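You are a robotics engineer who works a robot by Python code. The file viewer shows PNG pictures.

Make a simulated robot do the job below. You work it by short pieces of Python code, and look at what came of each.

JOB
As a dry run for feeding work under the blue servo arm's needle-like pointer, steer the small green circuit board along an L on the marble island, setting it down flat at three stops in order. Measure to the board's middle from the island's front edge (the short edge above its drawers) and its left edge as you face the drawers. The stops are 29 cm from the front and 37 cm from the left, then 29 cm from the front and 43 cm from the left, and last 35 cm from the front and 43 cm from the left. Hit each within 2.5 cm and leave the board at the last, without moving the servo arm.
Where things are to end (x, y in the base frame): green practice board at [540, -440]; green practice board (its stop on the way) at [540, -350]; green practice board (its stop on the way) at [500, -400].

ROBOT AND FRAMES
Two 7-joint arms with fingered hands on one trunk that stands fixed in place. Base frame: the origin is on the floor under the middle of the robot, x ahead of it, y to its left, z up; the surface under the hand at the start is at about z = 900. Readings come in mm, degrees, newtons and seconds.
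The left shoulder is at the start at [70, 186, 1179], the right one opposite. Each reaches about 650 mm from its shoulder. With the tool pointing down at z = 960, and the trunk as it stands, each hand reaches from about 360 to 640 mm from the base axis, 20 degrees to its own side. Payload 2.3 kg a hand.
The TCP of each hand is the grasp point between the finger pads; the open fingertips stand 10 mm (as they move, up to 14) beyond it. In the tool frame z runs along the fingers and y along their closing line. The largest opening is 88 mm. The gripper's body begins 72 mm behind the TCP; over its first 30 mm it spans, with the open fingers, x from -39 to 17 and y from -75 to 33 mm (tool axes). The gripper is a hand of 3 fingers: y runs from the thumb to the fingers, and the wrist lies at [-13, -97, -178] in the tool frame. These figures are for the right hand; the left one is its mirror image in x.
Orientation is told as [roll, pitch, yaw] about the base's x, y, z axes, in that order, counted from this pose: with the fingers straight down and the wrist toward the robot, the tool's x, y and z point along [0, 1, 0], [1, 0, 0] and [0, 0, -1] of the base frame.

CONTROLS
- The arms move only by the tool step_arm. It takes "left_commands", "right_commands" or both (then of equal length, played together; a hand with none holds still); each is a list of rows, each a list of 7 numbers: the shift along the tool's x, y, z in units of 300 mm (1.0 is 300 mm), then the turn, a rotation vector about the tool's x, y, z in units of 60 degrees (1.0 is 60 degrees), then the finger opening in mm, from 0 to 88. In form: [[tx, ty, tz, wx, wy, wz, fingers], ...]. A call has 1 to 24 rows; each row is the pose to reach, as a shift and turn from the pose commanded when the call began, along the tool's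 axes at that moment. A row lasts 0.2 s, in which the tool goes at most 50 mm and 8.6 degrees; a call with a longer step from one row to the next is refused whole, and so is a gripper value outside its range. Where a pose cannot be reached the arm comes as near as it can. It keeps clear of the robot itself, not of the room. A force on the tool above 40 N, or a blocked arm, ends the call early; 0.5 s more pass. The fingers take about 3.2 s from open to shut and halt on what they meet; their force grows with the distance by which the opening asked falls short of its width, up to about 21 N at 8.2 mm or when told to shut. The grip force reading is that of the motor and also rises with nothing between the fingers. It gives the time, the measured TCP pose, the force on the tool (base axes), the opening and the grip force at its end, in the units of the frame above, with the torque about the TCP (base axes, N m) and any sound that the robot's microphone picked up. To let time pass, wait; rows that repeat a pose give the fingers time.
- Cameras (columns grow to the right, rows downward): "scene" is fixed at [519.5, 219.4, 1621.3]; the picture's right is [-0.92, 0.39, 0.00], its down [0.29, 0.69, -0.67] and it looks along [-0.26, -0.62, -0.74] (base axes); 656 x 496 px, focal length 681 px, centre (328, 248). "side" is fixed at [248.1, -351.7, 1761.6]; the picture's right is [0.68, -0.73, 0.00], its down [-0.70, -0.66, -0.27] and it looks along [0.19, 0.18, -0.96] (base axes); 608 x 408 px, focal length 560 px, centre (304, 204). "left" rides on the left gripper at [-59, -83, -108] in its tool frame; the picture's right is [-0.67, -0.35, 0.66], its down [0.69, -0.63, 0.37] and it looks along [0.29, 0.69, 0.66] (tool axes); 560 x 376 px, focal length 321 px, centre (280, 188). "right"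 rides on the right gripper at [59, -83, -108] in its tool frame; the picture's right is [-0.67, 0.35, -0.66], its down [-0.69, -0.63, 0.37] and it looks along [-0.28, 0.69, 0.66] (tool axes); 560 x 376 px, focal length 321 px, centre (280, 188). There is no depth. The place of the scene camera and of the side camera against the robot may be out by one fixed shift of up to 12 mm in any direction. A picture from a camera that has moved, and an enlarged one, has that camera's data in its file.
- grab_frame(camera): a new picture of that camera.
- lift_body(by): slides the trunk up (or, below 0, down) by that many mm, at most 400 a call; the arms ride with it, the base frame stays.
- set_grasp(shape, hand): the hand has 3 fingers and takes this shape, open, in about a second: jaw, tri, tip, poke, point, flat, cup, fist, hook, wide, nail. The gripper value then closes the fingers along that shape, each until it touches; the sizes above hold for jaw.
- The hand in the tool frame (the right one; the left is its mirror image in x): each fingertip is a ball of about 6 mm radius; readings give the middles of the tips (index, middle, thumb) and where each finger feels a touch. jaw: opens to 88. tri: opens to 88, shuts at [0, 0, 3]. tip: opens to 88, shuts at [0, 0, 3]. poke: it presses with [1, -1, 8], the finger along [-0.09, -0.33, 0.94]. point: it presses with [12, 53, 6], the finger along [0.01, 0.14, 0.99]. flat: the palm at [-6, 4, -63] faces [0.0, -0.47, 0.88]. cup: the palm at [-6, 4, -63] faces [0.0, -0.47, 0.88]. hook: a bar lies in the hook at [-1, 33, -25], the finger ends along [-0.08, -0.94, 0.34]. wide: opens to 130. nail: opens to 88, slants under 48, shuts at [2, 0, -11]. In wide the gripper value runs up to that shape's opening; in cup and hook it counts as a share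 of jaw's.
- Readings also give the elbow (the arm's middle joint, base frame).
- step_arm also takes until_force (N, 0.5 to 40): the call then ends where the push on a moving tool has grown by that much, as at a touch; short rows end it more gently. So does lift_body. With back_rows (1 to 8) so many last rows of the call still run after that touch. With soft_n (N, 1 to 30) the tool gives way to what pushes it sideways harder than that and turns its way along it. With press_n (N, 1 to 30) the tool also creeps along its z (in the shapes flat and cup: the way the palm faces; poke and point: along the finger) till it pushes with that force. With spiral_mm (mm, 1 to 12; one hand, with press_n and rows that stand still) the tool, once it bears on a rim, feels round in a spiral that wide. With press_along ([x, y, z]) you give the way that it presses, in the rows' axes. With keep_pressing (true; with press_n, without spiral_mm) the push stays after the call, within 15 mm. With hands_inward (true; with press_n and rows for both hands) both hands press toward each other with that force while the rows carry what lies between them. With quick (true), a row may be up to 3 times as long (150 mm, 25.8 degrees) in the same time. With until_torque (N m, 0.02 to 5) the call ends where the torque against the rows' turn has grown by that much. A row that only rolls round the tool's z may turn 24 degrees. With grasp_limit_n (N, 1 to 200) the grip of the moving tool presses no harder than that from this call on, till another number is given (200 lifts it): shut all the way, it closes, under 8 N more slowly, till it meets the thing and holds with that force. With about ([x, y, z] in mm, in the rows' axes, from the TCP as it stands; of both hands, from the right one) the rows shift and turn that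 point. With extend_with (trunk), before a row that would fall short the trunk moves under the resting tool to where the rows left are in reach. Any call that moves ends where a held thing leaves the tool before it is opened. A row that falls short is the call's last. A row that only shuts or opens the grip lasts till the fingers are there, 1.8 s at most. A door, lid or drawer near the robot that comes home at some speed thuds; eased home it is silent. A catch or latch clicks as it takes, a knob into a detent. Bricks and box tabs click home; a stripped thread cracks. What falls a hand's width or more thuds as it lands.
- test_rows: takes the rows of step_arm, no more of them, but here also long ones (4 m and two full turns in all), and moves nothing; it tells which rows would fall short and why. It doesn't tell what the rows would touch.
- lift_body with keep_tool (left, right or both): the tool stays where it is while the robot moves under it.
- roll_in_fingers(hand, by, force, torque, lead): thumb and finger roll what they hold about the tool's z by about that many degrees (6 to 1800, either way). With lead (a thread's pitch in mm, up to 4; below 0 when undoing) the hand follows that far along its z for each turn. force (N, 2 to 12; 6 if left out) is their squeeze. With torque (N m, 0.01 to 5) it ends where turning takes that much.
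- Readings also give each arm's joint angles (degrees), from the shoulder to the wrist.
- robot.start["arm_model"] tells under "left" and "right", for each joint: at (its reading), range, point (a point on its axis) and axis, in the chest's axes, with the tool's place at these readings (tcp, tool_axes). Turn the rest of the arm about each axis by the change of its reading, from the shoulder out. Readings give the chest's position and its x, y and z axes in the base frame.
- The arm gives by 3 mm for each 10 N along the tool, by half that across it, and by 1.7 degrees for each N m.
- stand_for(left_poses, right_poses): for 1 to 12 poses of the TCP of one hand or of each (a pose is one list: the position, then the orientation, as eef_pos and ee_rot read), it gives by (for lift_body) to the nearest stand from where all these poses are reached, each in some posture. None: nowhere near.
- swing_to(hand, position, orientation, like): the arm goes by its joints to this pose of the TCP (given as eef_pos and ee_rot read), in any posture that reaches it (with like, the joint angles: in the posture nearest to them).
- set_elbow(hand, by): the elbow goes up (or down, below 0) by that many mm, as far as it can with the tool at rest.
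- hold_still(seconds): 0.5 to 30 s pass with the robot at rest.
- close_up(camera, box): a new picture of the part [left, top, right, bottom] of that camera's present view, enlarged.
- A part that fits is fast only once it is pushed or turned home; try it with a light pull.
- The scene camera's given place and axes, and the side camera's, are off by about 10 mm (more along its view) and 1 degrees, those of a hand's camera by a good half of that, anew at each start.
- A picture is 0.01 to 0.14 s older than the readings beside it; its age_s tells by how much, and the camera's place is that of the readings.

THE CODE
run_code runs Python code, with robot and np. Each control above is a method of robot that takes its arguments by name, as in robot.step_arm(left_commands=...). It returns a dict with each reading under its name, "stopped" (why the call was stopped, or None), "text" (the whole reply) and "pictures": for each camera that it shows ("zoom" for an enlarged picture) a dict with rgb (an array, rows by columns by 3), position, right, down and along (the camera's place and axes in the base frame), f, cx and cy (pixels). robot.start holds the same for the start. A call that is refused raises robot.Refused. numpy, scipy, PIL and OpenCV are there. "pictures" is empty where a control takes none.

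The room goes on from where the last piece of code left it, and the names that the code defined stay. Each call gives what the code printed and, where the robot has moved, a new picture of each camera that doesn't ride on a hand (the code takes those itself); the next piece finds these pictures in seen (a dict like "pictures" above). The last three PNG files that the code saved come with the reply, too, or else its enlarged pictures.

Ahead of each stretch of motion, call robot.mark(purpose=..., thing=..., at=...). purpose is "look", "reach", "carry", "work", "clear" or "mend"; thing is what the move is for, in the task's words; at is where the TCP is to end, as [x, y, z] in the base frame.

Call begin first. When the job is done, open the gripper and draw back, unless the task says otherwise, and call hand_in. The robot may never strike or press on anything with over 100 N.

Request:
begin()

```text
The code runs in /workdir/runs/start0.
time_s: 0.0
left_eef_pos: [373.4, -17.4, 1100.8]
left_ee_rot: [0.0, 0.1, 0.0]
left_ft_force: [0.1, -0.5, 0.0]
left_torque: [0.01, -0.04, -0.01]
left_grip_width: 87.4
left_grip_force: 0.1
left_shape: jaw
left_fingertips: [[-4.5, 48.4, 1.8], [9.5, 49.9, 3.0], [0.0, -50.2, 0.7]]
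left_joint angles: [139.3, 7.4, 67.7, 108.8, 95.3, 66.7, -81.9]
left_elbow: [224.6, 190.6, 1350.5]
right_eef_pos: [314.0, -346.6, 1156.4]
right_ee_rot: [0.1, -0.1, -0.1]
right_ft_force: [-0.9, -0.3, -0.3]
right_torque: [0.01, -0.01, 0.02]
right_grip_width: 87.8
right_grip_force: 0.1
right_shape: jaw
right_fingertips: [[4.7, 49.5, 2.6], [-9.2, 50.3, 3.9], [-0.2, -49.8, 0.5]]
right_joint angles: [142.0, 93.9, 86.0, 116.5, -86.2, -100.1, 23.0]
right_elbow: [76.5, -413.1, 1183.2]
trunk travel left (down, up): [-737.0, 103.0]
chest position: [4.1, -2.7, 1179.1]
chest axes: [[1.0, 0.0, -0.0032], [0.0, 1.0, 0.003], [0.0032, -0.003, 1.0]]
at 0 s; pictures: scene, side
```

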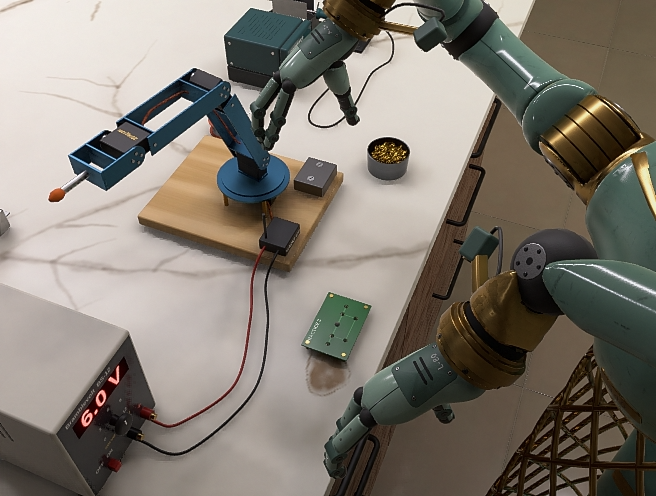

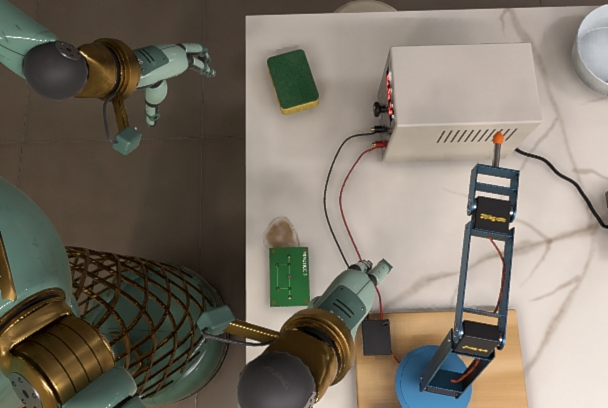

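```python
from PIL import Image
import json
st=robot.start
print(st.keys())
for k,p in st['pictures'].items():
    print(k,{a:(b if a!='rgb' else b.shape) for a,b in p.items()})
    Image.fromarray(p['rgb']).resize((p['rgb'].shape[1]*2,p['rgb'].shape[0]*2),Image.LANCZOS).save(k+'0.png')
print(st['arm_model'])
def ray(p,u,v):
    d=np.array(p['along'])+np.array(p['right'])*(u-p['cx'])/p['f']+np.array(p['down'])*(v-p['cy'])/p['f']
    return np.array(p['position'],float),d/np.linalg.norm(d)
def onz(p,u,v,z=900):
    o,d=ray(p,u,v); return o+d*(z-o[2])/d[2]
def proj(p,X):
    d=np.array(X,float)-np.array(p['position'])
    return np.array([p['cx']+p['f']*d@np.array(p['right'])/(d@np.array(p['along'])),p['cy']+p['f']*d@np.array(p['down'])/(d@np.array(p['along']))])
S=st['pictures']['side'];C=st['pictures']['scene']
for uv in [(246,15),(246,300),(606,6),(270,248),(308,247),(309,305),(270,306)]:
    print(uv,onz(S,*uv))
for uv in [(329,292),(371,306),(346,360),(301,345),(535,0),(330,480)]:
    print(uv,onz(C,*uv))
```

```text
dict_keys(['stopped', 'text', 'time_s', 'left_eef_pos', 'left_ee_rot', 'left_ft_force', 'left_torque', 'left_grip_width', 'left_grip_force', 'left_shape', 'left_fingertips', 'left_joint angles', 'left_elbow', 'right_eef_pos', 'right_ee_rot', 'right_ft_force', 'right_torque', 'right_grip_width', 'right_grip_force', 'right_shape', 'right_fingertips', 'right_joint angles', 'right_elbow', 'trunk travel left (down, up)', 'chest position', 'chest axes', 'pictures', 'arm_model'])
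scene {'position': array([ 519.5,  219.4, 1621.3]), 'right': array([-0.9224,  0.3863,  0.    ]), 'down': array([ 0.2875,  0.6865, -0.6678]), 'along': array([-0.258 , -0.616 , -0.7443]), 'f': 681.4, 'cx': 328.0, 'cy': 248.0, 'age_s': 0.028, 'rgb': (496, 656, 3)}
right {'position': array([ 231.3, -288.9, 1263.9]), 'right': array([ 0.3466, -0.6712,  0.6553]), 'down': array([-0.6307, -0.6839, -0.3668]), 'along': array([ 0.6942, -0.2862, -0.6603]), 'f': 321.2, 'cx': 280.0, 'cy': 188.0, 'age_s': 0.021, 'rgb': (376, 560, 3)}
left {'position': array([ 290.4,  -76.2, 1209.4]), 'right': array([-0.3479, -0.6694, -0.6564]), 'down': array([-0.6299,  0.6855, -0.3652]), 'along': array([ 0.6944,  0.2864, -0.6601]), 'f': 321.2, 'cx': 280.0, 'cy': 188.0, 'age_s': 0.028, 'rgb': (376, 560, 3)}
side {'position': array([ 248.1, -351.7, 1761.6]), 'right': array([ 0.6829, -0.7305,  0.    ]), 'down': array([-0.7042, -0.6583, -0.2659]), 'along': array([ 0.1943,  0.1816, -0.964 ]), 'f': 560.5, 'cx': 304.0, 'cy': 204.0, 'age_s': 0.035, 'rgb': (408, 608, 3)}
{'left': {'at': [139.28, 7.37, 67.72, 108.79, 95.33, 66.7, -81.9], 'range': [[-66.0, 170.0], [-23.0, 147.0], [-147.0, 147.0], [2.0, 144.0], [-164.0, 164.0], [-115.0, 115.0], [-172.0, 172.0]], 'point': [[66.2, 135.8, -0.5], [66.2, 189.5, -0.6], [110.5, 198.4, 51.1], [222.1, 198.2, 168.2], [248.2, 132.7, 157.3], [268.1, 1.8, 101.6], [301.4, 1.6, 57.9]], 'axis': [[0.0, -1.0, 0.003], [-0.76, 0.002, 0.6499], [-0.6445, -0.1306, -0.7534], [0.6717, 0.3741, -0.6395], [-0.1383, 0.9113, 0.3878], [0.7871, -0.1365, 0.6015], [-0.6068, 0.0037, 0.7949]], 'slides': [False, False, False, False, False, False, False], 'tcp': [366.1, -11.8, -75.6], 'tool_axes': [[-0.0013, 1.0, -0.0057], [1.0, 0.0013, 0.0062], [0.0062, -0.0057, -1.0]]}, 'right': {'at': [141.98, 93.89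, 86.02, 116.5, -86.2, -100.14, 22.96], 'range': [[-66.0, 170.0], [-23.0, 147.0], [-147.0, 147.0], [2.0, 144.0], [-164.0, 164.0], [-115.0, 115.0], [-172.0, 172.0]], 'point': [[66.2, -128.7, 0.3], [66.2, -182.4, 0.5], [63.4, -250.9, -3.0], [72.0, -412.2, 6.0], [119.5, -407.3, 59.1], [207.7, -351.8, 158.0], [241.1, -352.1, 114.3]], 'axis': [[0.0, -1.0, 0.003], [0.7898, -0.0019, -0.6133], [-0.0416, -0.9979, -0.0506], [-0.7454, -0.0027, 0.6666], [0.614, 0.3867, 0.6881], [0.3085, -0.92, 0.2418], [0.6071, -0.0053, -0.7946]], 'slides': [False, False, False, False, False, False, False], 'tcp': [305.7, -340.2, -19.3], 'tool_axes': [[0.0017, 1.0, -0.0054], [1.0, -0.0016, 0.0067], [0.0067, -0.0054, -1.0]]}}
(246, 15) [603.92870461 120.48816288 900.        ]
(246, 300) [ 250.67902117 -228.4262143   900.        ]
(606, 6) [1051.21820951 -331.34839875  900.        ]
(270, 248) [ 333.47895582 -199.27362799  900.        ]
(308, 247) [ 375.14256402 -241.51955847  900.        ]
(309, 305) [ 310.68001188 -303.62655849  900.        ]
(270, 306) [ 269.14205216 -261.39051822  900.        ]
(329, 292) [ 298.93069663 -303.74672479  900.        ]
(371, 306) [ 256.83795709 -260.65038895  900.        ]
(346, 360) [ 320.93736825 -196.92680855  900.        ]
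(301, 345) [ 364.36849473 -239.12798415  900.        ]
(535, 0) [-405.56312633 -857.69884494  900.        ]
(330, 480) [398.63324393 -63.52425245 900.        ]
at 0 s; pictures: right0.png, left0.png, side0.png
```

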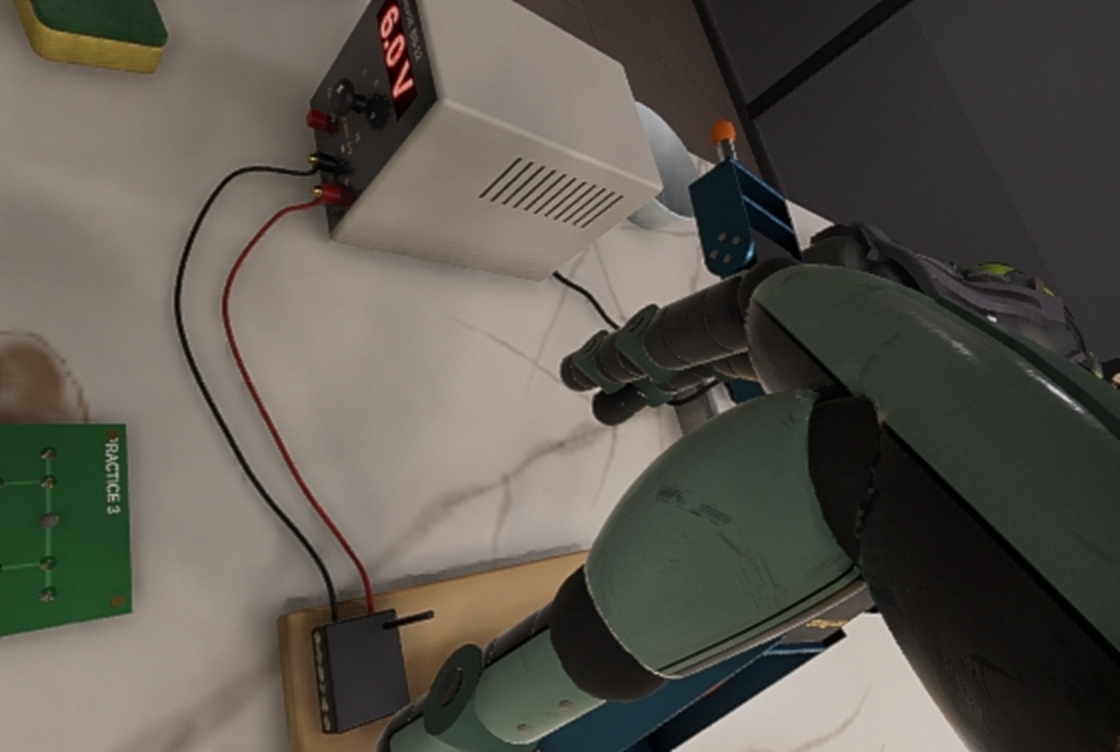

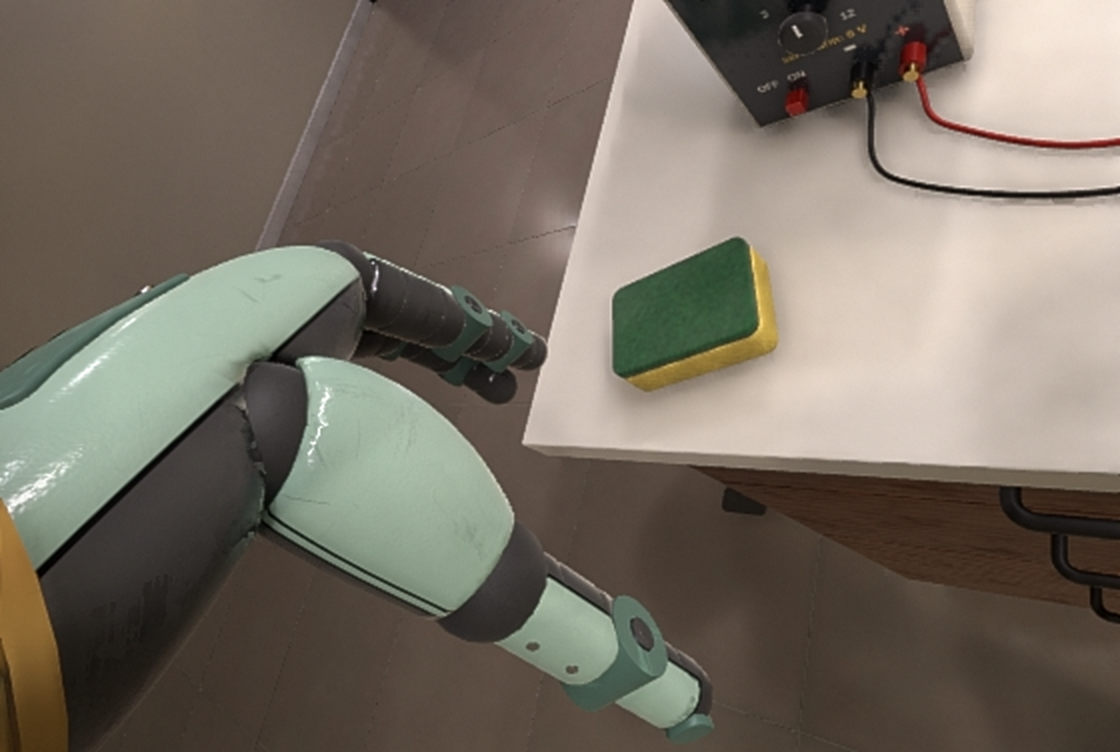

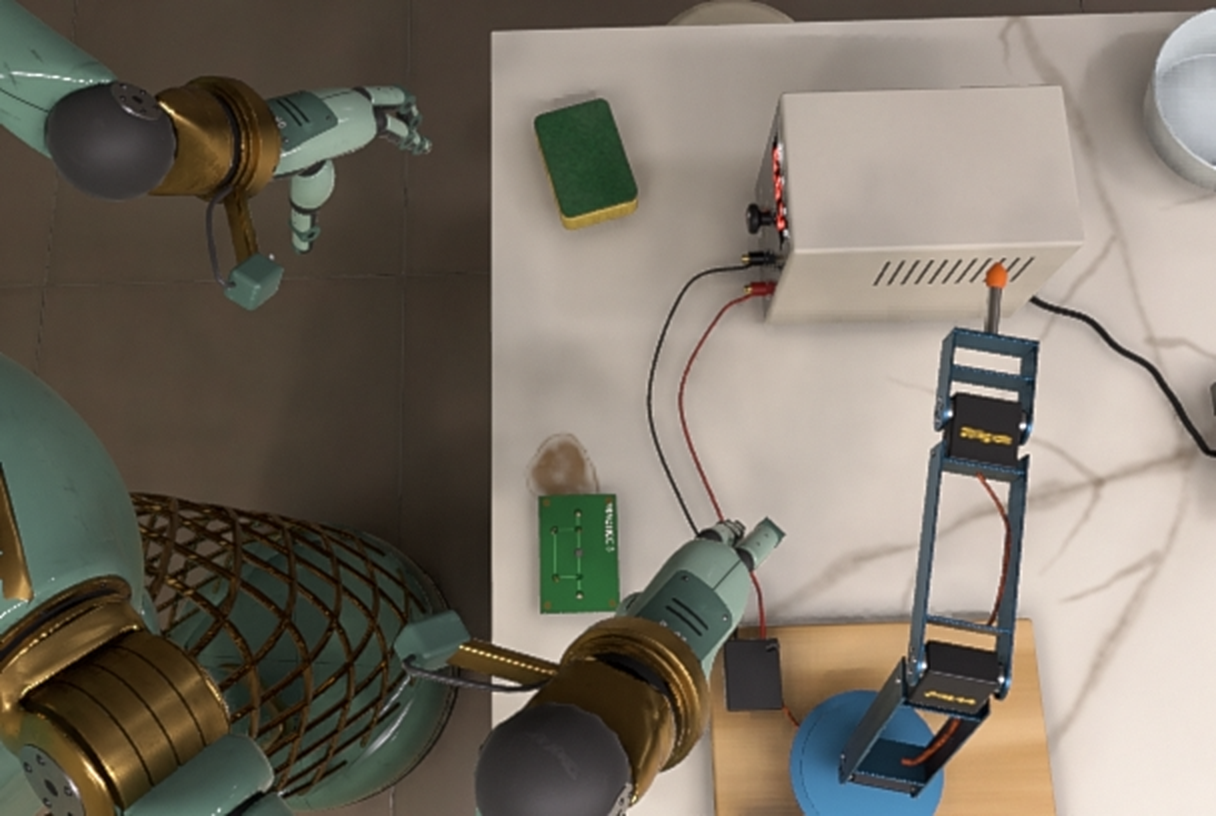

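```python
z1=robot.close_up(camera='scene',box=[280,275,400,385])['pictures']['zoom']
z2=robot.close_up(camera='side',box=[235,225,345,325])['pictures']['zoom']
z3=robot.close_up(camera='scene',box=[0,30,400,330])['pictures']['zoom']
for n,z in [('z1',z1),('z2',z2),('z3',z3)]:
    print({a:(b if a!='rgb' else b.shape) for a,b in z.items()})
    Image.fromarray(z['rgb']).save(n+'.png')
```

```text
{'position': array([ 519.5,  219.4, 1621.3]), 'right': array([-0.9224,  0.3863,  0.    ]), 'down': array([ 0.2875,  0.6865, -0.6678]), 'along': array([-0.258 , -0.616 , -0.7443]), 'f': 3072.4, 'cx': 273.9, 'cy': -121.7, 'age_s': 0.028, 'rgb': (496, 656, 3)}
{'position': array([ 248.1, -351.7, 1761.6]), 'right': array([ 0.6829, -0.7305,  0.    ]), 'down': array([-0.7042, -0.6583, -0.2659]), 'along': array([ 0.1943,  0.1816, -0.964 ]), 'f': 2286.8, 'cx': 361.1, 'cy': -85.7, 'age_s': 0.035, 'rgb': (408, 608, 3)}
{'position': array([ 519.5,  219.4, 1621.3]), 'right': array([-0.9224,  0.3863,  0.    ]), 'down': array([ 0.2875,  0.6865, -0.6678]), 'along': array([-0.258 , -0.616 , -0.7443]), 'f': 1117.5, 'cx': 537.9, 'cy': 359.5, 'age_s': 0.028, 'rgb': (496, 656, 3)}
at 0 s; pictures: z1.png, z2.png, z3.png
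```

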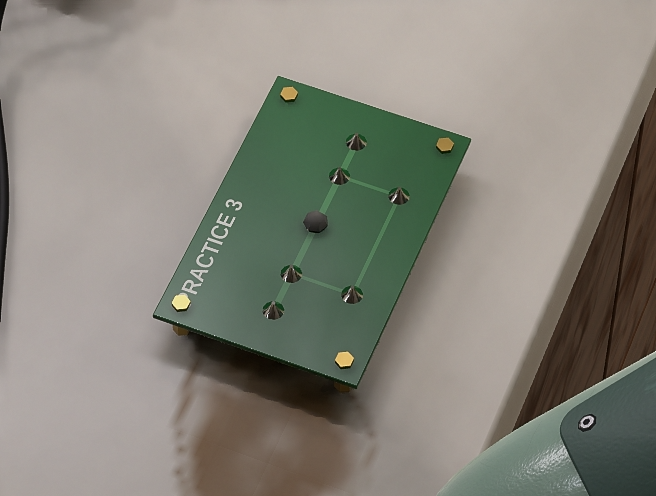

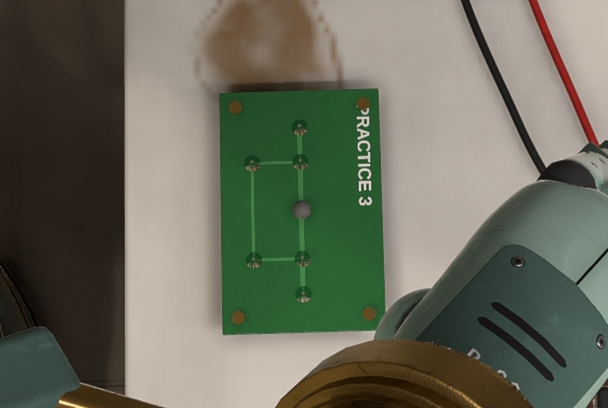

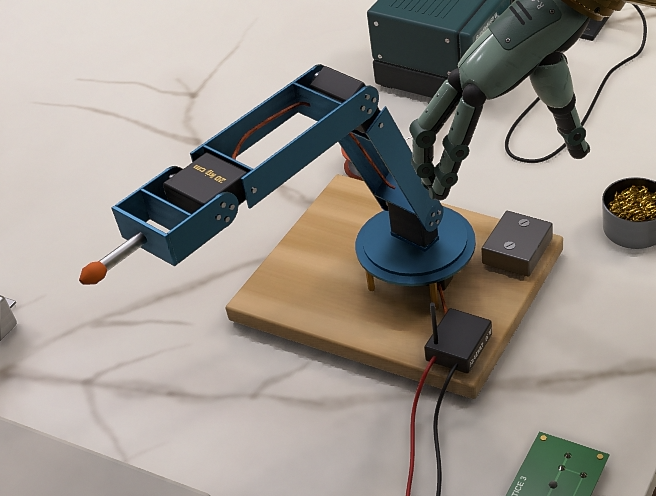

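```python
R0=st['pictures']['right'];L0=st['pictures']['left']
def tri(obs):
    A=np.zeros((3,3));b=np.zeros(3);rs=[]
    for p,u,v in obs:
        o,d=ray(p,u,v);M=np.eye(3)-np.outer(d,d);A+=M;b+=M@o;rs.append((o,M))
    X=np.linalg.solve(A,b)
    return X.round(1),[round(float(np.linalg.norm(M@(X-o))),1) for o,M in rs]
print('tip',tri([(S,498,137.5),(C,56.5,195)]),tri([(S,498,137.5),(C,56.5,195),(R0,361,65.5)]))
print('board corners')
for a,b in [((278,76),(385,330)),((471,139),(223,334)),((357,386),(220,93)),((153,316),(379,89))]:
    print(tri([(z1,*a),(z2,*b)]))
print(tri([(z1,278,76),(z2,385,330),(R0,66,306)]),tri([(z1,153,316),(z2,379,89),(R0,62.5,212)]))
print('corner',tri([(S,246,15.5),(L0,262,220.5)]),onz(L0,262,220.5))
z4=robot.close_up(camera='side',box=[400,110,600,270])['pictures']['zoom']
z5=robot.close_up(camera='side',box=[340,250,560,408])['pictures']['zoom']
z6=robot.close_up(camera='scene',box=[30,50,290,230])['pictures']['zoom']
for n,z in [('z4',z4),('z5',z5),('z6',z6)]:
    Image.fromarray(z['rgb']).resize((z['rgb'].shape[1]*2,z['rgb'].shape[0]*2),Image.LANCZOS).save(n+'.png')
```

```text
tip (array([ 582.3, -346.1, 1148.3]), [3.7, 3.7]) (array([ 583. , -351. , 1143.4]), [6.5, 3.5, 4.9])
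board corners
(array([ 305.3, -303.3,  904.6]), [5.6, 5.6])
(array([ 262.9, -260.2,  904.5]), [6.0, 6.0])
(array([ 327.3, -196.4,  903.9]), [6.1, 6.1])
(array([ 370. , -239.7,  903.1]), [5.8, 5.8])
(array([ 303. , -309.1,  898. ]), [5.8, 8.6, 7.2]) (array([ 368.6, -244.8,  894.6]), [6.0, 8.7, 6.3])
corner (array([606.8, 119.8, 889.9]), [4.9, 4.9]) [595.06414072 108.0874238  900.        ]
at 0 s; pictures: z4.png, z5.png, z6.png
```

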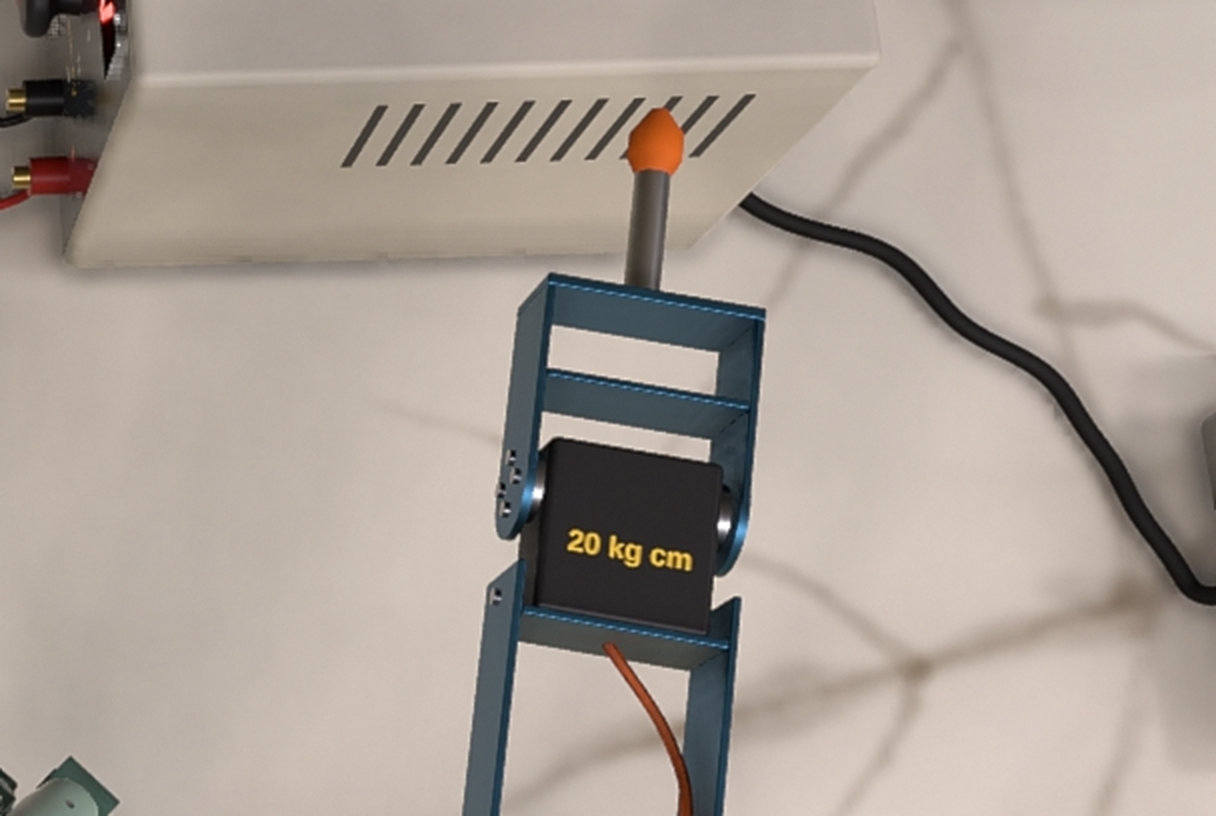

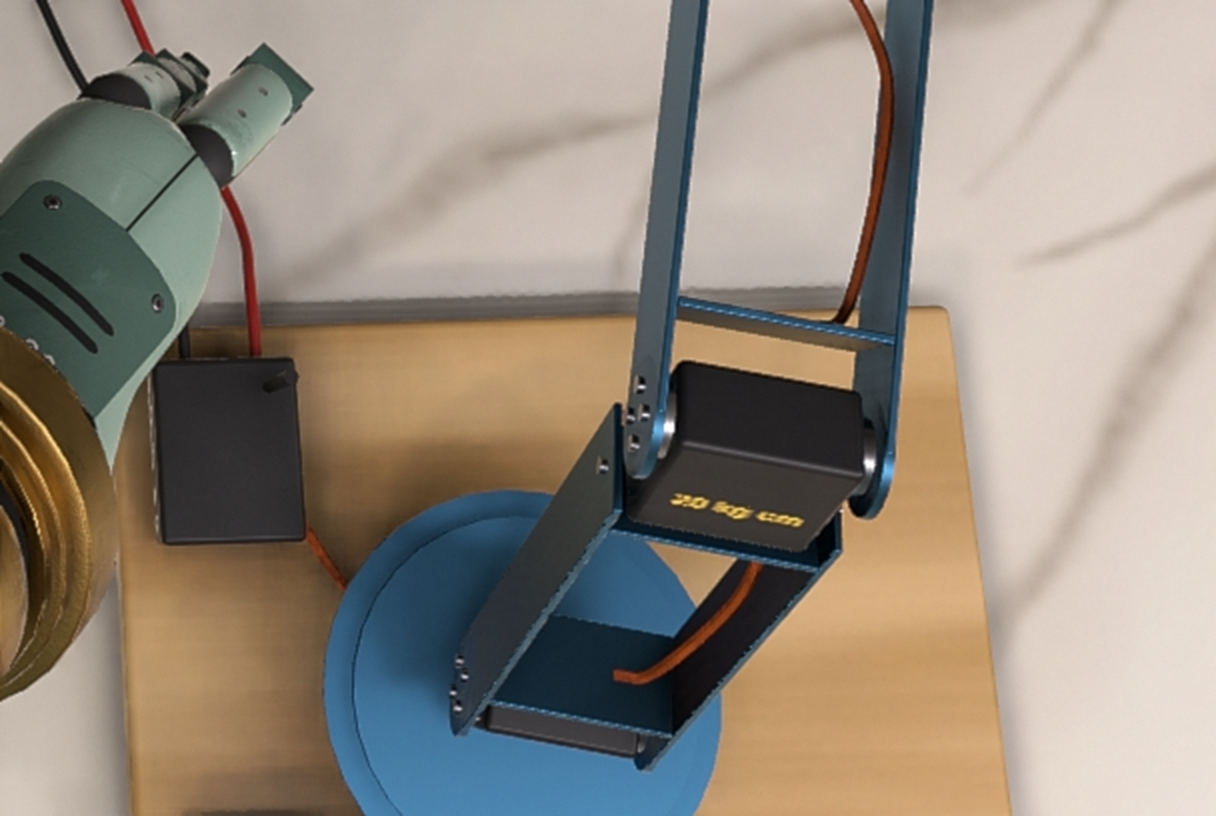

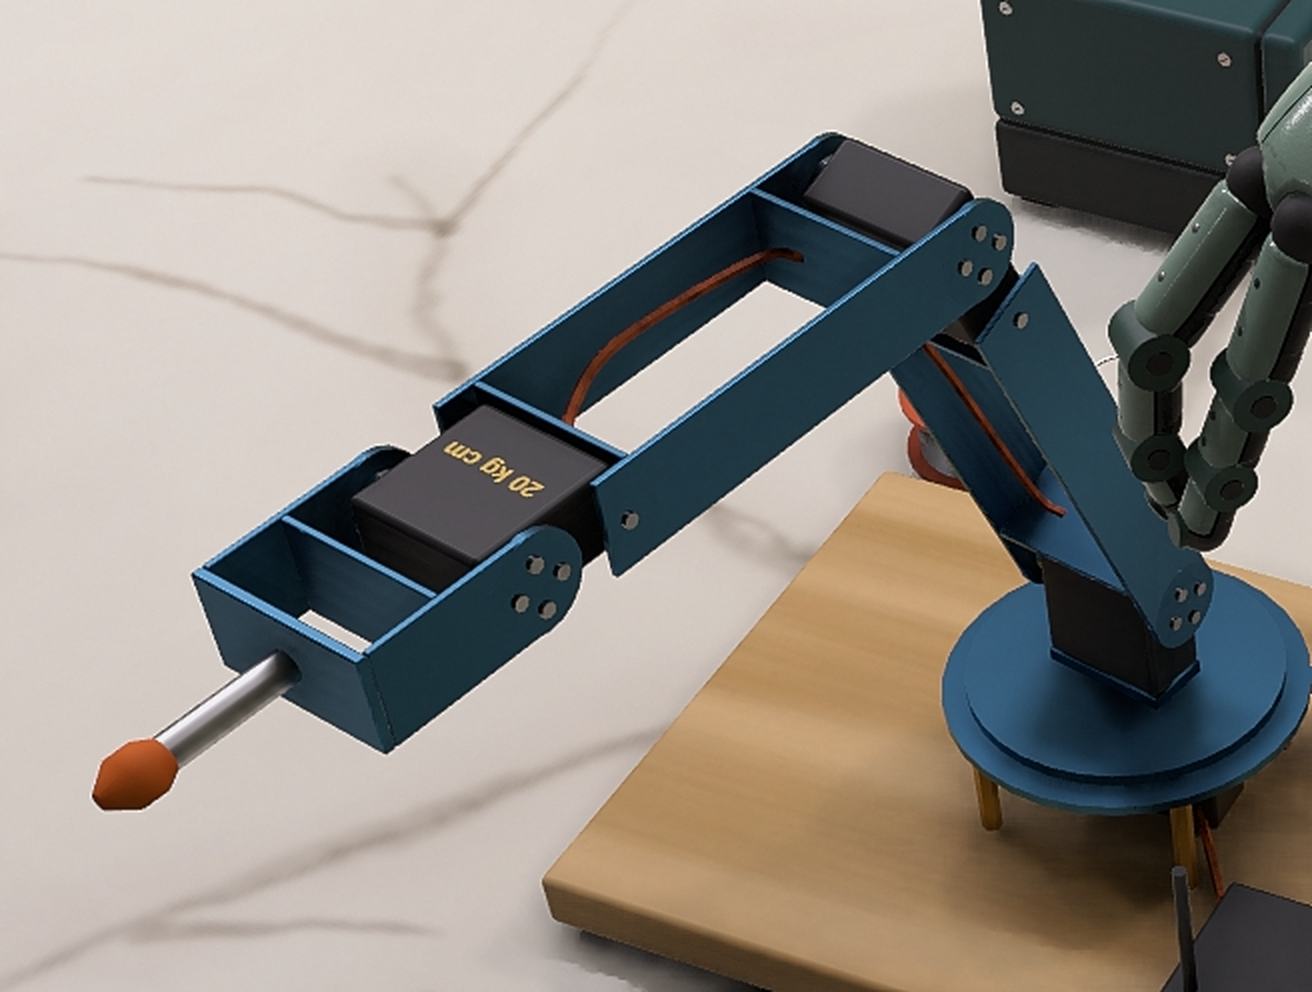

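```python
O=np.array([599,113.]);ef=np.array([0.703,-0.711]);el=np.array([-0.711,-0.703])
def fl(X): 
    d=np.array(X[:2])-O; return np.array([d@ef,d@el]+list(X[2:])).round(0)
def h(p,u,v): return (p,u/2,v/2)
pts={'tip':[h(z4,657,142),h(z6,135,775)],
'frame near top':[h(z4,551,273),h(z6,361,660)],
'frame far top':[h(z4,766,310),h(z6,193,574)],
'frame near bot':[h(z4,518,315),h(z6,388,752)],
'wrist near':[h(z4,508,484),h(z6,541,587)],
'fore near screw':[h(z4,496,596),h(z6,629,520)],
'elbow near':[h(z5,637,414),h(z6,982,255)],
'upper screw':[h(z5,602,465),h(z6,1020,320)],
'shoulder near':[h(z5,459,684),h(z6,1187,606)],
'wood far corner':[h(z5,947,308),h(z6,543,880)],
'antenna top':[h(z5,292,377),h(z6,1180,870)],
}
for k,o in pts.items():
    X,e=tri(o);print(k,X,e,fl(X))
for k,o in {'psu top near front':[(S,396,125),(C,128,332),(R0,220,50)],'psu top near rear':[(S,542,122),(R0,330,94)],'psu bot near front':[(S,383,162),(R0,166,119),(C,155,403)],'psu bot rear':[(S,506,158),(R0,271,139)],'wood front':[(C,289,265),(R0,140,308)]}.items():
    X,e=tri(o);print(k,X,e,fl(X))
for t in [(540,-350),(500,-400),(540,-440),(316,-250),(70,-186),(70,186)]: print(t,fl(t))
z7=robot.close_up(camera='scene',box=[230,0,460,170])['pictures']['zoom']
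z8=robot.close_up(camera='scene',box=[300,210,620,496])['pictures']['zoom']
z9=robot.close_up(camera='side',box=[0,10,240,170])['pictures']['zoom']
for n,z in [('z7',z7),('z8',z8),('z9',z9)]:
    Image.fromarray(z['rgb']).resize((z['rgb'].shape[1]*2,z['rgb'].shape[0]*2),Image.LANCZOS).save(n+'.png')
```

```text
tip [ 582.4 -346.6 1147.6] [3.9, 3.9] [ 315.  335. 1148.]
frame near top [ 534.6 -348.6 1160. ] [4.1, 4.1] [ 283.  370. 1160.]
frame far top [ 561.2 -389.  1159.4] [3.5, 3.5] [ 330.  380. 1159.]
frame near bot [ 534.7 -349.5 1133.7] [3.5, 3.5] [ 284.  371. 1134.]
wrist near [ 495.5 -372.5 1147.1] [3.8, 3.8] [ 272.  415. 1147.]
fore near screw [ 473.5 -386.5 1147.5] [3.9, 3.9] [ 267.  440. 1148.]
elbow near [ 376.1 -448.2 1148.5] [4.3, 4.3] [ 242.  553. 1148.]
upper screw [ 367.9 -453.4 1124.3] [4.3, 4.3] [ 240.  562. 1124.]
shoulder near [ 325.8 -481.2  997.9] [4.9, 4.9] [230. 612. 998.]
wood far corner [ 509.9 -531.8  916. ] [4.6, 4.6] [396. 517. 916.]
antenna top [ 356.8 -402.2  980.4] [5.1, 5.1] [196. 534. 980.]
psu top near front [ 557.9 -235.9 1039.6] [7.1, 4.6, 5.3] [ 219.  274. 1040.]
psu top near rear [ 708.  -381.5 1034.6] [4.7, 4.7] [ 428.  270. 1035.]
psu bot near front [ 558.3 -237.9  890. ] [7.5, 5.7, 5.1] [221. 276. 890.]
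psu bot rear [ 709.7 -382.9  884.5] [5.9, 5.9] [430. 270. 884.]
wood front [ 333.  -371.1  900. ] [2.1, 2.1] [157. 529. 900.]
(540, -350) [288. 367.]
(500, -400) [295. 431.]
(540, -440) [352. 431.]
(316, -250) [ 59. 456.]
(70, -186) [-159.  586.]
(70, 186) [-424.  325.]
at 0 s; pictures: z7.png, z8.png, z9.png
```

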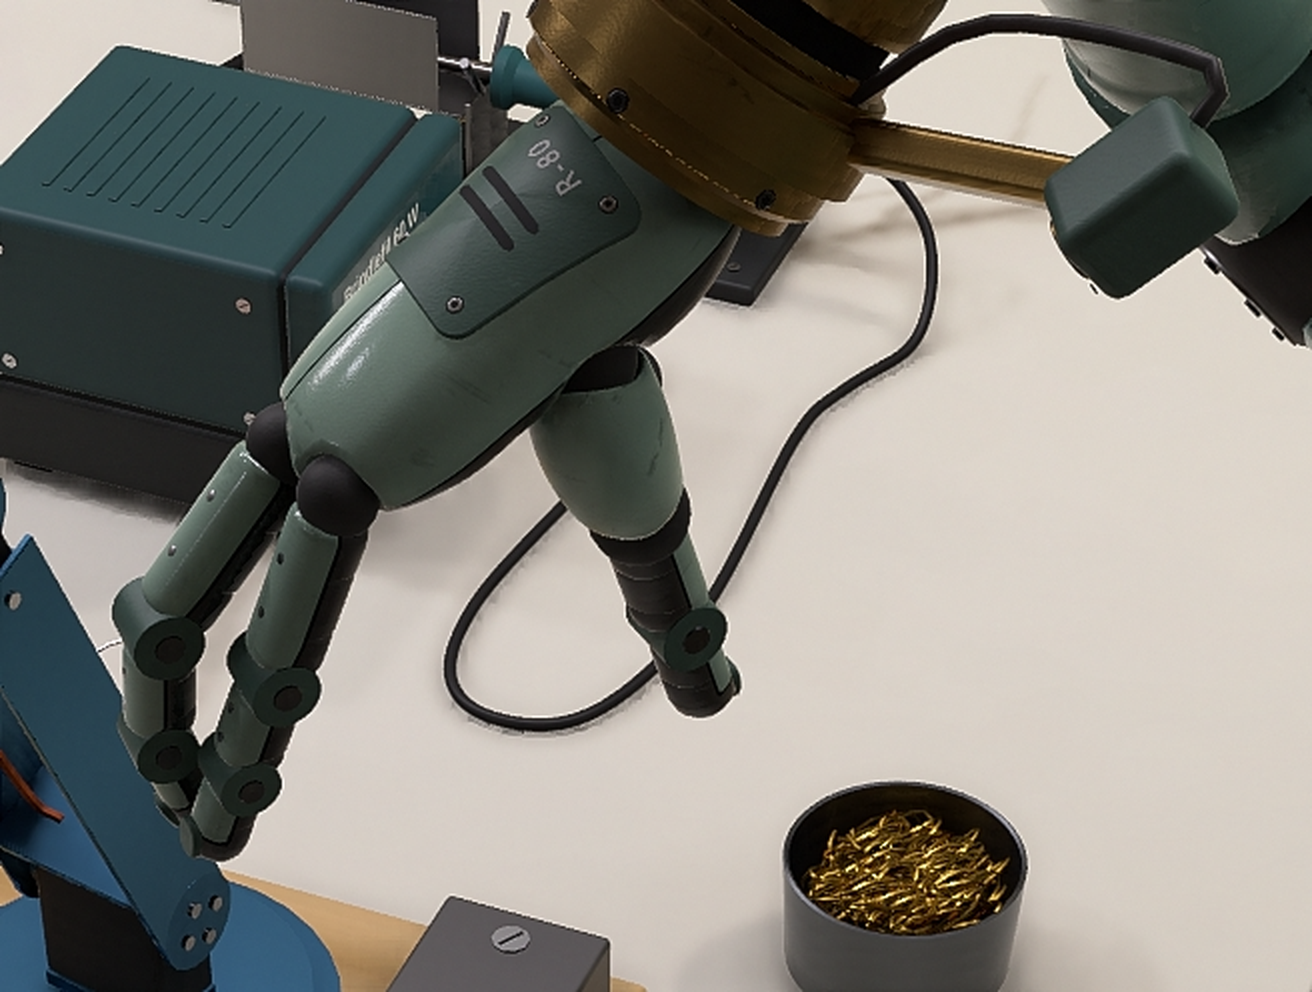

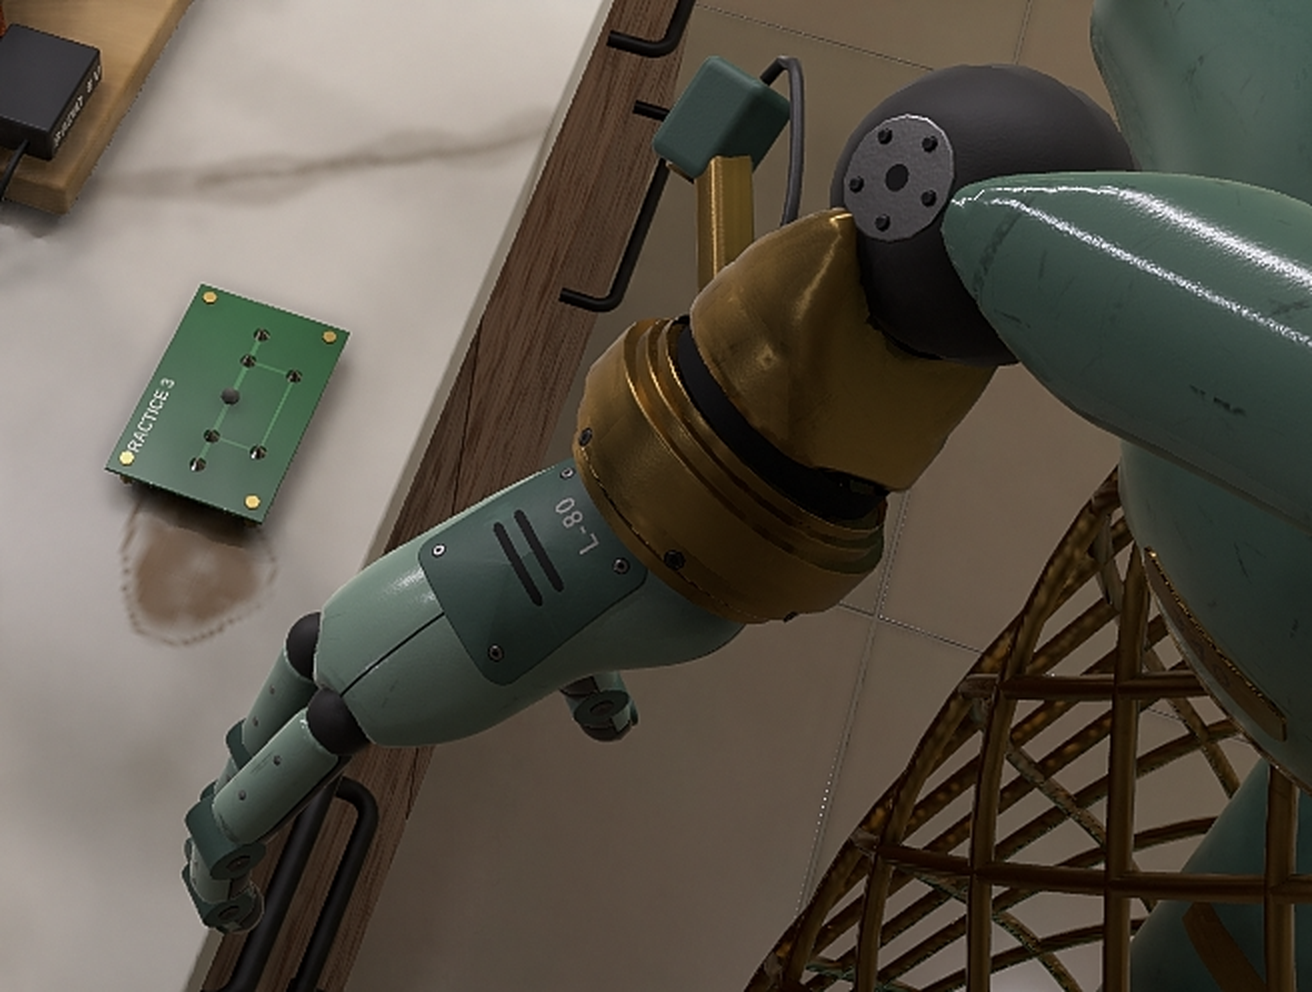

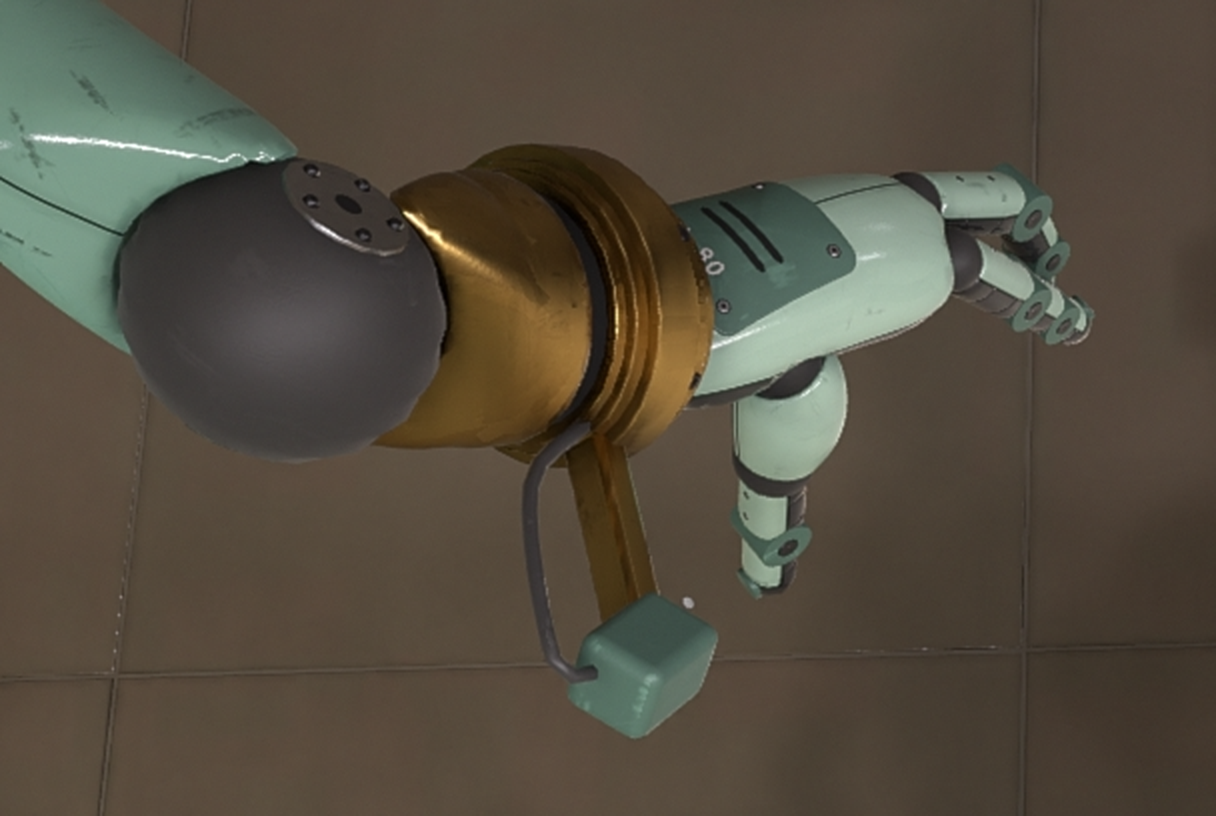

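```python
from scipy.spatial.transform import Rotation as Rot, Slerp
from scipy.optimize import least_squares
T0=np.array([[0,1,0],[1,0,0],[0,0,-1.]]).T
def Rm(rpy): return Rot.from_euler('xyz',rpy,degrees=True).as_matrix()@T0
def rpy(R): return Rot.from_matrix(R@T0.T).as_euler('xyz',degrees=True)
def tp(r,hand,v): return np.array(r[hand+'_eef_pos'])+Rm(r[hand+'_ee_rot'])@np.array(v)
rt=[tp(st,'right',v) for v in st['right_fingertips']];lt=[tp(st,'left',v) for v in st['left_fingertips']]
for p,n in [(S,'side'),(C,'scene'),(R0,'right'),(L0,'left'),(z1,'scene'),(z2,'side'),(z3,'scene'),(z4,'side'),(z5,'side'),(z6,'scene'),(z7,'scene'),(z8,'scene'),(z9,'side')]: p['n']=n
known=[(rt[2],h(z7,700,685)),(rt[0],h(z7,218,830)),(lt[2],h(z8,606,715)),(lt[1],h(z8,237,908)),(lt[2],h(z9,772,572)),(lt[0],h(z9,1070,324)),
(rt[0],h(R0,583,372)),(rt[1],h(R0,613,405)),(lt[0],h(L0,527,352)),(lt[1],h(L0,497,383)),(lt[2],h(L0,682,698)),(tp(st,'left',[13,-97,-178]),h(z9,281,308))]
for X,(p,u,v) in known: print(p['n'],(proj(p,X)-[u,v])/p['f']*np.linalg.norm(X-p['position']))
ties=dict(pts)
ties['tip']=pts['tip']+[h(R0,722,131)]
ties.update({'b_fr':[(z1,278,76),(z2,385,330),h(R0,132,612)],'b_nr':[(z1,471,139),(z2,223,334)],'b_nl':[(z1,357,386),(z2,220,93)],'b_fl':[(z1,153,316),(z2,379,89),h(R0,125,424)],
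'blob':[(z1,315,222),(z2,302,210),h(R0,49,521)],'corner':[h(S,492,32),h(L0,524,441)],'psu1':[h(S,792,249),(C,128,332),h(R0,441,100)],'psu2':[h(S,1083,243),h(R0,661,188)],
'redterm':[h(z4,16,178),h(R0,318,194),h(L0,911,74)],'blkterm':[h(z4,10,101),h(R0,314,160),h(L0,859,92)],'ant':pts['antenna top']+[h(R0,431,615)]})
del ties['antenna top']
cams=['scene','side','right','left']
def adj(p,x):
    i=cams.index(p['n']);B=np.array([p['right'],p['down'],p['along']]).T
    B2=B@Rot.from_rotvec(np.radians(x[6*i+3:6*i+6])).as_matrix()
    q=dict(p);q['position']=p['position']+B@x[6*i:6*i+3];q['right'],q['down'],q['along']=B2.T;return q
def ba():
    keys=list(ties)
    x0=np.r_[np.zeros(24),np.concatenate([tri(ties[k])[0] for k in keys])]
    def res(x):
        r=[x[:24]/np.array([9,9,12,.8,.8,.8]*2+[4,4,5,.5,.5,.5]*2)]
        for X,(p,u,v) in known: r.append((proj(adj(p,x),X)-[u,v])/p['f']*np.linalg.norm(X-p['position'])/1.5)
        for j,k in enumerate(keys):
            X=x[24+3*j:27+3*j]
            for p,u,v in ties[k]: r.append((proj(adj(p,x),X)-[u,v])/p['f']*np.linalg.norm(X-p['position'])/0.8)
        return np.concatenate(r)
    s=least_squares(res,x0,loss='soft_l1')
    print('cost',s.cost,np.abs(s.fun).max());print(s.x[:24].reshape(4,6).round(2))
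    return s.x[:24],{k:s.x[24+3*j:27+3*j] for j,k in enumerate(keys)}
cx_,P=ba()
for k in P: print(k,P[k].round(1))
print(onz(adj(S,cx_),246,300,P['corner'][2]),onz(adj(S,cx_),580,6.5,P['corner'][2]))
za=robot.close_up(camera='scene',box=[295,325,360,372])['pictures']['zoom'];za['n']='scene'
Image.fromarray(za['rgb']).resize((1312,992),Image.LANCZOS).save('za.png')
```

```text
scene [-11.0233136   -8.48752562]
scene [-8.74015578 -7.84823292]
scene [-11.63993128 -15.74354851]
scene [ -8.52823684 -16.88399484]
side [-0.07581254  7.04787574]
side [-1.06170912  7.71199792]
right [ 2.94258522 -5.62752091]
right [ 2.84962214 -5.61306438]
left [-0.30751242  1.52203459]
left [-0.44643251  1.88524321]
left [-0.34342588  4.06485398]
side [2.86161161 7.7445158 ]
cost 14.817684556948048 2.292034223577506
[[-6.760e+00 -7.780e+00  1.769e+01  1.900e-01 -1.700e-01 -3.500e-01]
 [ 1.970e+00 -3.550e+00  3.030e+00 -7.700e-01 -1.100e-01 -3.400e-01]
 [ 3.250e+00 -2.050e+00 -2.900e-01  1.150e+00  1.000e-02  7.000e-02]
 [-6.400e-01  1.250e+00 -7.960e+00  1.700e-01  4.000e-02  5.000e-02]]
tip [ 579.4 -349.8 1151.9]
frame near top [ 532.7 -351.9 1164.2]
frame far top [ 559.1 -391.6 1163.4]
frame near bot [ 532.6 -353.2 1138.4]
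wrist near [ 494.6 -376.1 1151.4]
fore near screw [ 473.1 -390.1 1151.7]
elbow near [ 377.9 -452.3 1152.2]
upper screw [ 369.7 -457.7 1128.4]
shoulder near [ 327.3 -486.9 1003.6]
wood far corner [ 508.5 -536.2  922.1]
b_fr [ 305.4 -312.1  913. ]
b_nr [ 263.3 -270.1  912.9]
b_nl [ 326.3 -206.9  912.5]
b_fl [ 368.4 -248.6  911.9]
blob [ 315.7 -259.8  913.4]
corner [589.  105.9 906.5]
psu1 [ 552.7 -237.7 1053. ]
psu2 [ 692.  -376.6 1053.2]
redterm [ 554.8 -214.   928.7]
blkterm [ 572.5 -195.1  929.6]
ant [ 357.1 -408.7  986.8]
[ 245.87028521 -235.97661126  906.49596884] [1000.00199505 -300.92666556  906.49596884]
at 0 s; pictures: za.png
```

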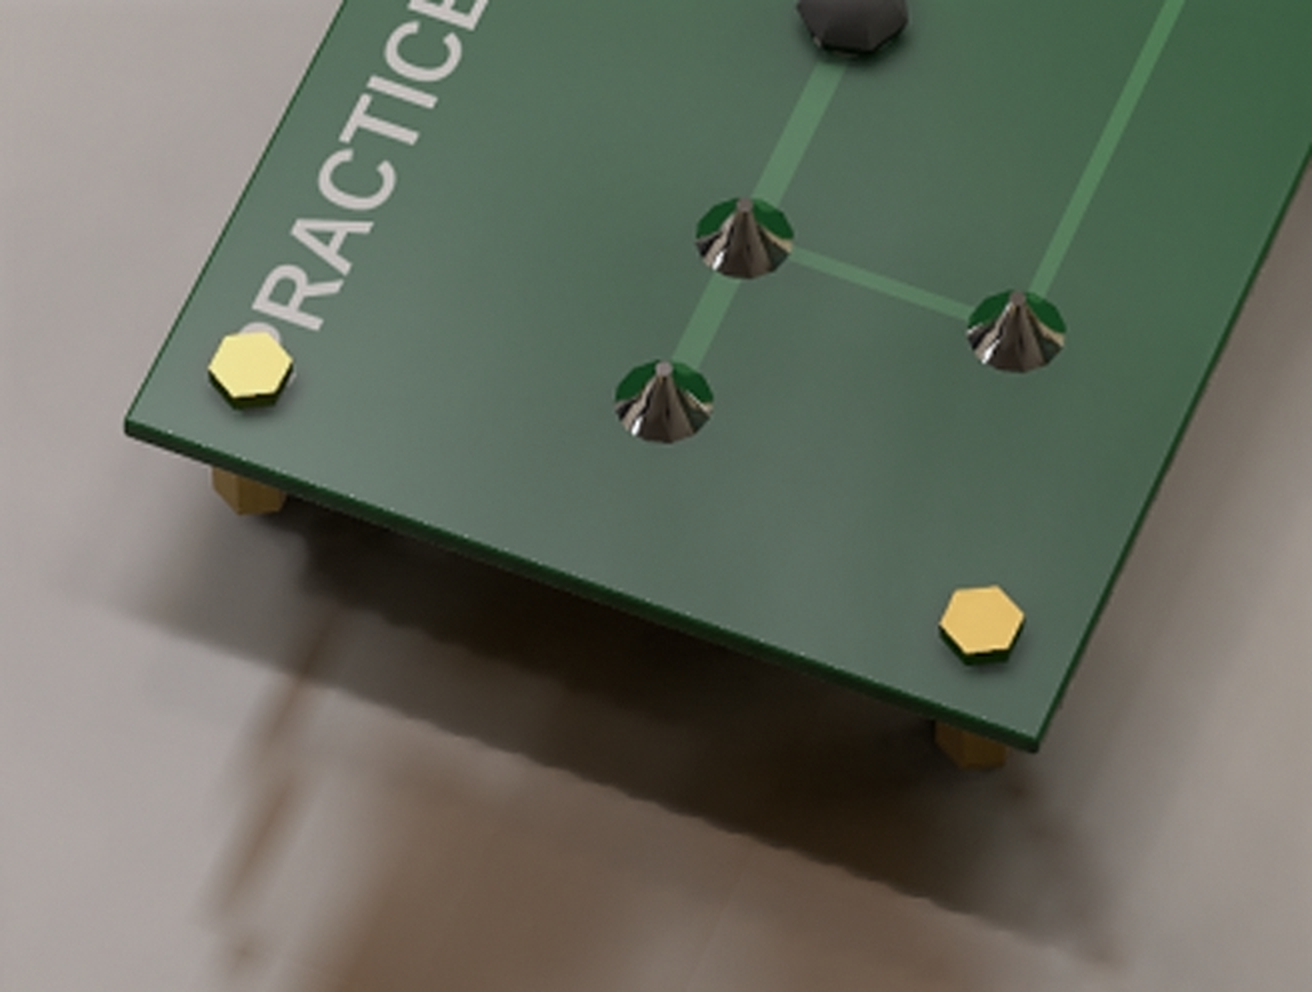

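```python
O=np.array([596.5,112.5]);ef=np.array([1,-1])/2**.5;el=np.array([-1,-1])/2**.5
def xy(f,l,z): return np.r_[O+f*ef+l*el,z]
stops=[xy(290,370,912),xy(290,430,912),xy(350,430,912)];print(stops)
for k in P: print(k,fl(P[k]))
def mkrows(p0,R0_,poses):
    return [list(np.r_[R0_.T@(np.array(p)-p0)/300,np.degrees(Rot.from_matrix(R0_.T@R).as_rotvec())/60,g]) for p,R,g in poses]
pc=np.array(st['right_eef_pos']);Rc=Rm(st['right_ee_rot'])
for o in [(0,0,-45),(10,-5,-45),(15,-6,-45)]:
    R=Rm(o);print(o,'wrist',[fl(s+R@[-13,-97,-178]) for s in stops],'cam',[fl(s+R@[59,-83,-108]) for s in stops])
    way=[(316,-260,980),(316,-260,912),(316,-260,965),stops[0]+[0,0,40],stops[0],stops[1],stops[2]]
    print(robot.test_rows(right_commands=mkrows(pc,Rc,[(w,R,80) for w in way]))['text'])
    print(robot.stand_for(right_poses=[list(map(float,w))+list(o) for w in way])['text'])
```

```text
[array([ 539.93145751, -354.19047558,  912.        ]), array([ 497.50505063, -396.61688245,  912.        ]), array([ 539.93145751, -439.04328933,  912.        ])]
tip [ 315.  339. 1152.]
frame near top [ 283.  374. 1164.]
frame far top [ 330.  383. 1163.]
frame near bot [ 284.  374. 1138.]
wrist near [ 273.  418. 1151.]
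fore near screw [ 268.  443. 1152.]
elbow near [ 245.  554. 1152.]
upper screw [ 243.  564. 1128.]
shoulder near [ 233.  614. 1004.]
wood far corner [396. 521. 922.]
b_fr [ 94. 506. 913.]
b_nr [ 35. 506. 913.]
b_nl [ 35. 417. 913.]
b_fl [ 94. 417. 912.]
blob [ 65. 462. 913.]
corner [ -1.  10. 906.]
psu1 [ 217.  279. 1053.]
psu2 [ 413.  278. 1053.]
redterm [201. 260. 929.]
blkterm [201. 234. 930.]
ant [199. 538. 987.]
(0, 0, -45) wrist [array([ 193.,  383., 1090.]), array([ 193.,  443., 1090.]), array([ 253.,  443., 1090.])] cam [array([ 207.,  311., 1020.]), array([ 207.,  371., 1020.]), array([ 267.,  371., 1020.])]
right hand would fall short: row 1, 2, 3 (row 1: joint 4 at its end (1 is at the shoulder); short by 87.0 mm and 20.0 degrees; the last pose is in reach with the trunk moved by -50.0 mm; with extend_with the robot looks for a place from which the rows are in reach)
right fingertips at the last pose, as now bent (base frame): [[576.0, -470.0, 910.0], [567.0, -481.0, 909.0], [502.0, -404.0, 911.0]]
by: None
(10, -5, -45) wrist [array([ 178.,  414., 1076.]), array([ 178.,  474., 1076.]), array([ 238.,  474., 1076.])] cam [array([ 197.,  331., 1021.]), array([ 197.,  391., 1021.]), array([ 257.,  391., 1021.])]
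right hand would fall short: row 1, 2, 3, 4 (row 1: joint 4 at its end (1 is at the shoulder); short by 102.0 mm and 24.0 degrees; another posture of the arm reaches the last pose; with extend_with the robot looks for a place from which the rows are in reach)
right fingertips at the last pose, as now bent (base frame): [[576.0, -470.0, 915.0], [567.0, -480.0, 912.0], [503.0, -404.0, 907.0]]
by: None
(15, -6, -45) wrist [array([ 176.,  429., 1070.]), array([ 176.,  489., 1070.]), array([ 236.,  489., 1070.])] cam [array([ 195.,  341., 1022.]), array([ 195.,  401., 1022.]), array([ 255.,  401., 1022.])]
right hand would fall short: row 1, 2, 3, 4 (row 1: joint 4 at its end (1 is at the shoulder); short by 104.0 mm and 24.0 degrees; another posture of the arm reaches the last pose; with extend_with the robot looks for a place from which the rows are in reach)
right fingertips at the last pose, as now bent (base frame): [[576.0, -470.0, 916.0], [568.0, -480.0, 912.0], [503.0, -404.0, 906.0]]
by: None
at 0 s; pictures: scene, side
```

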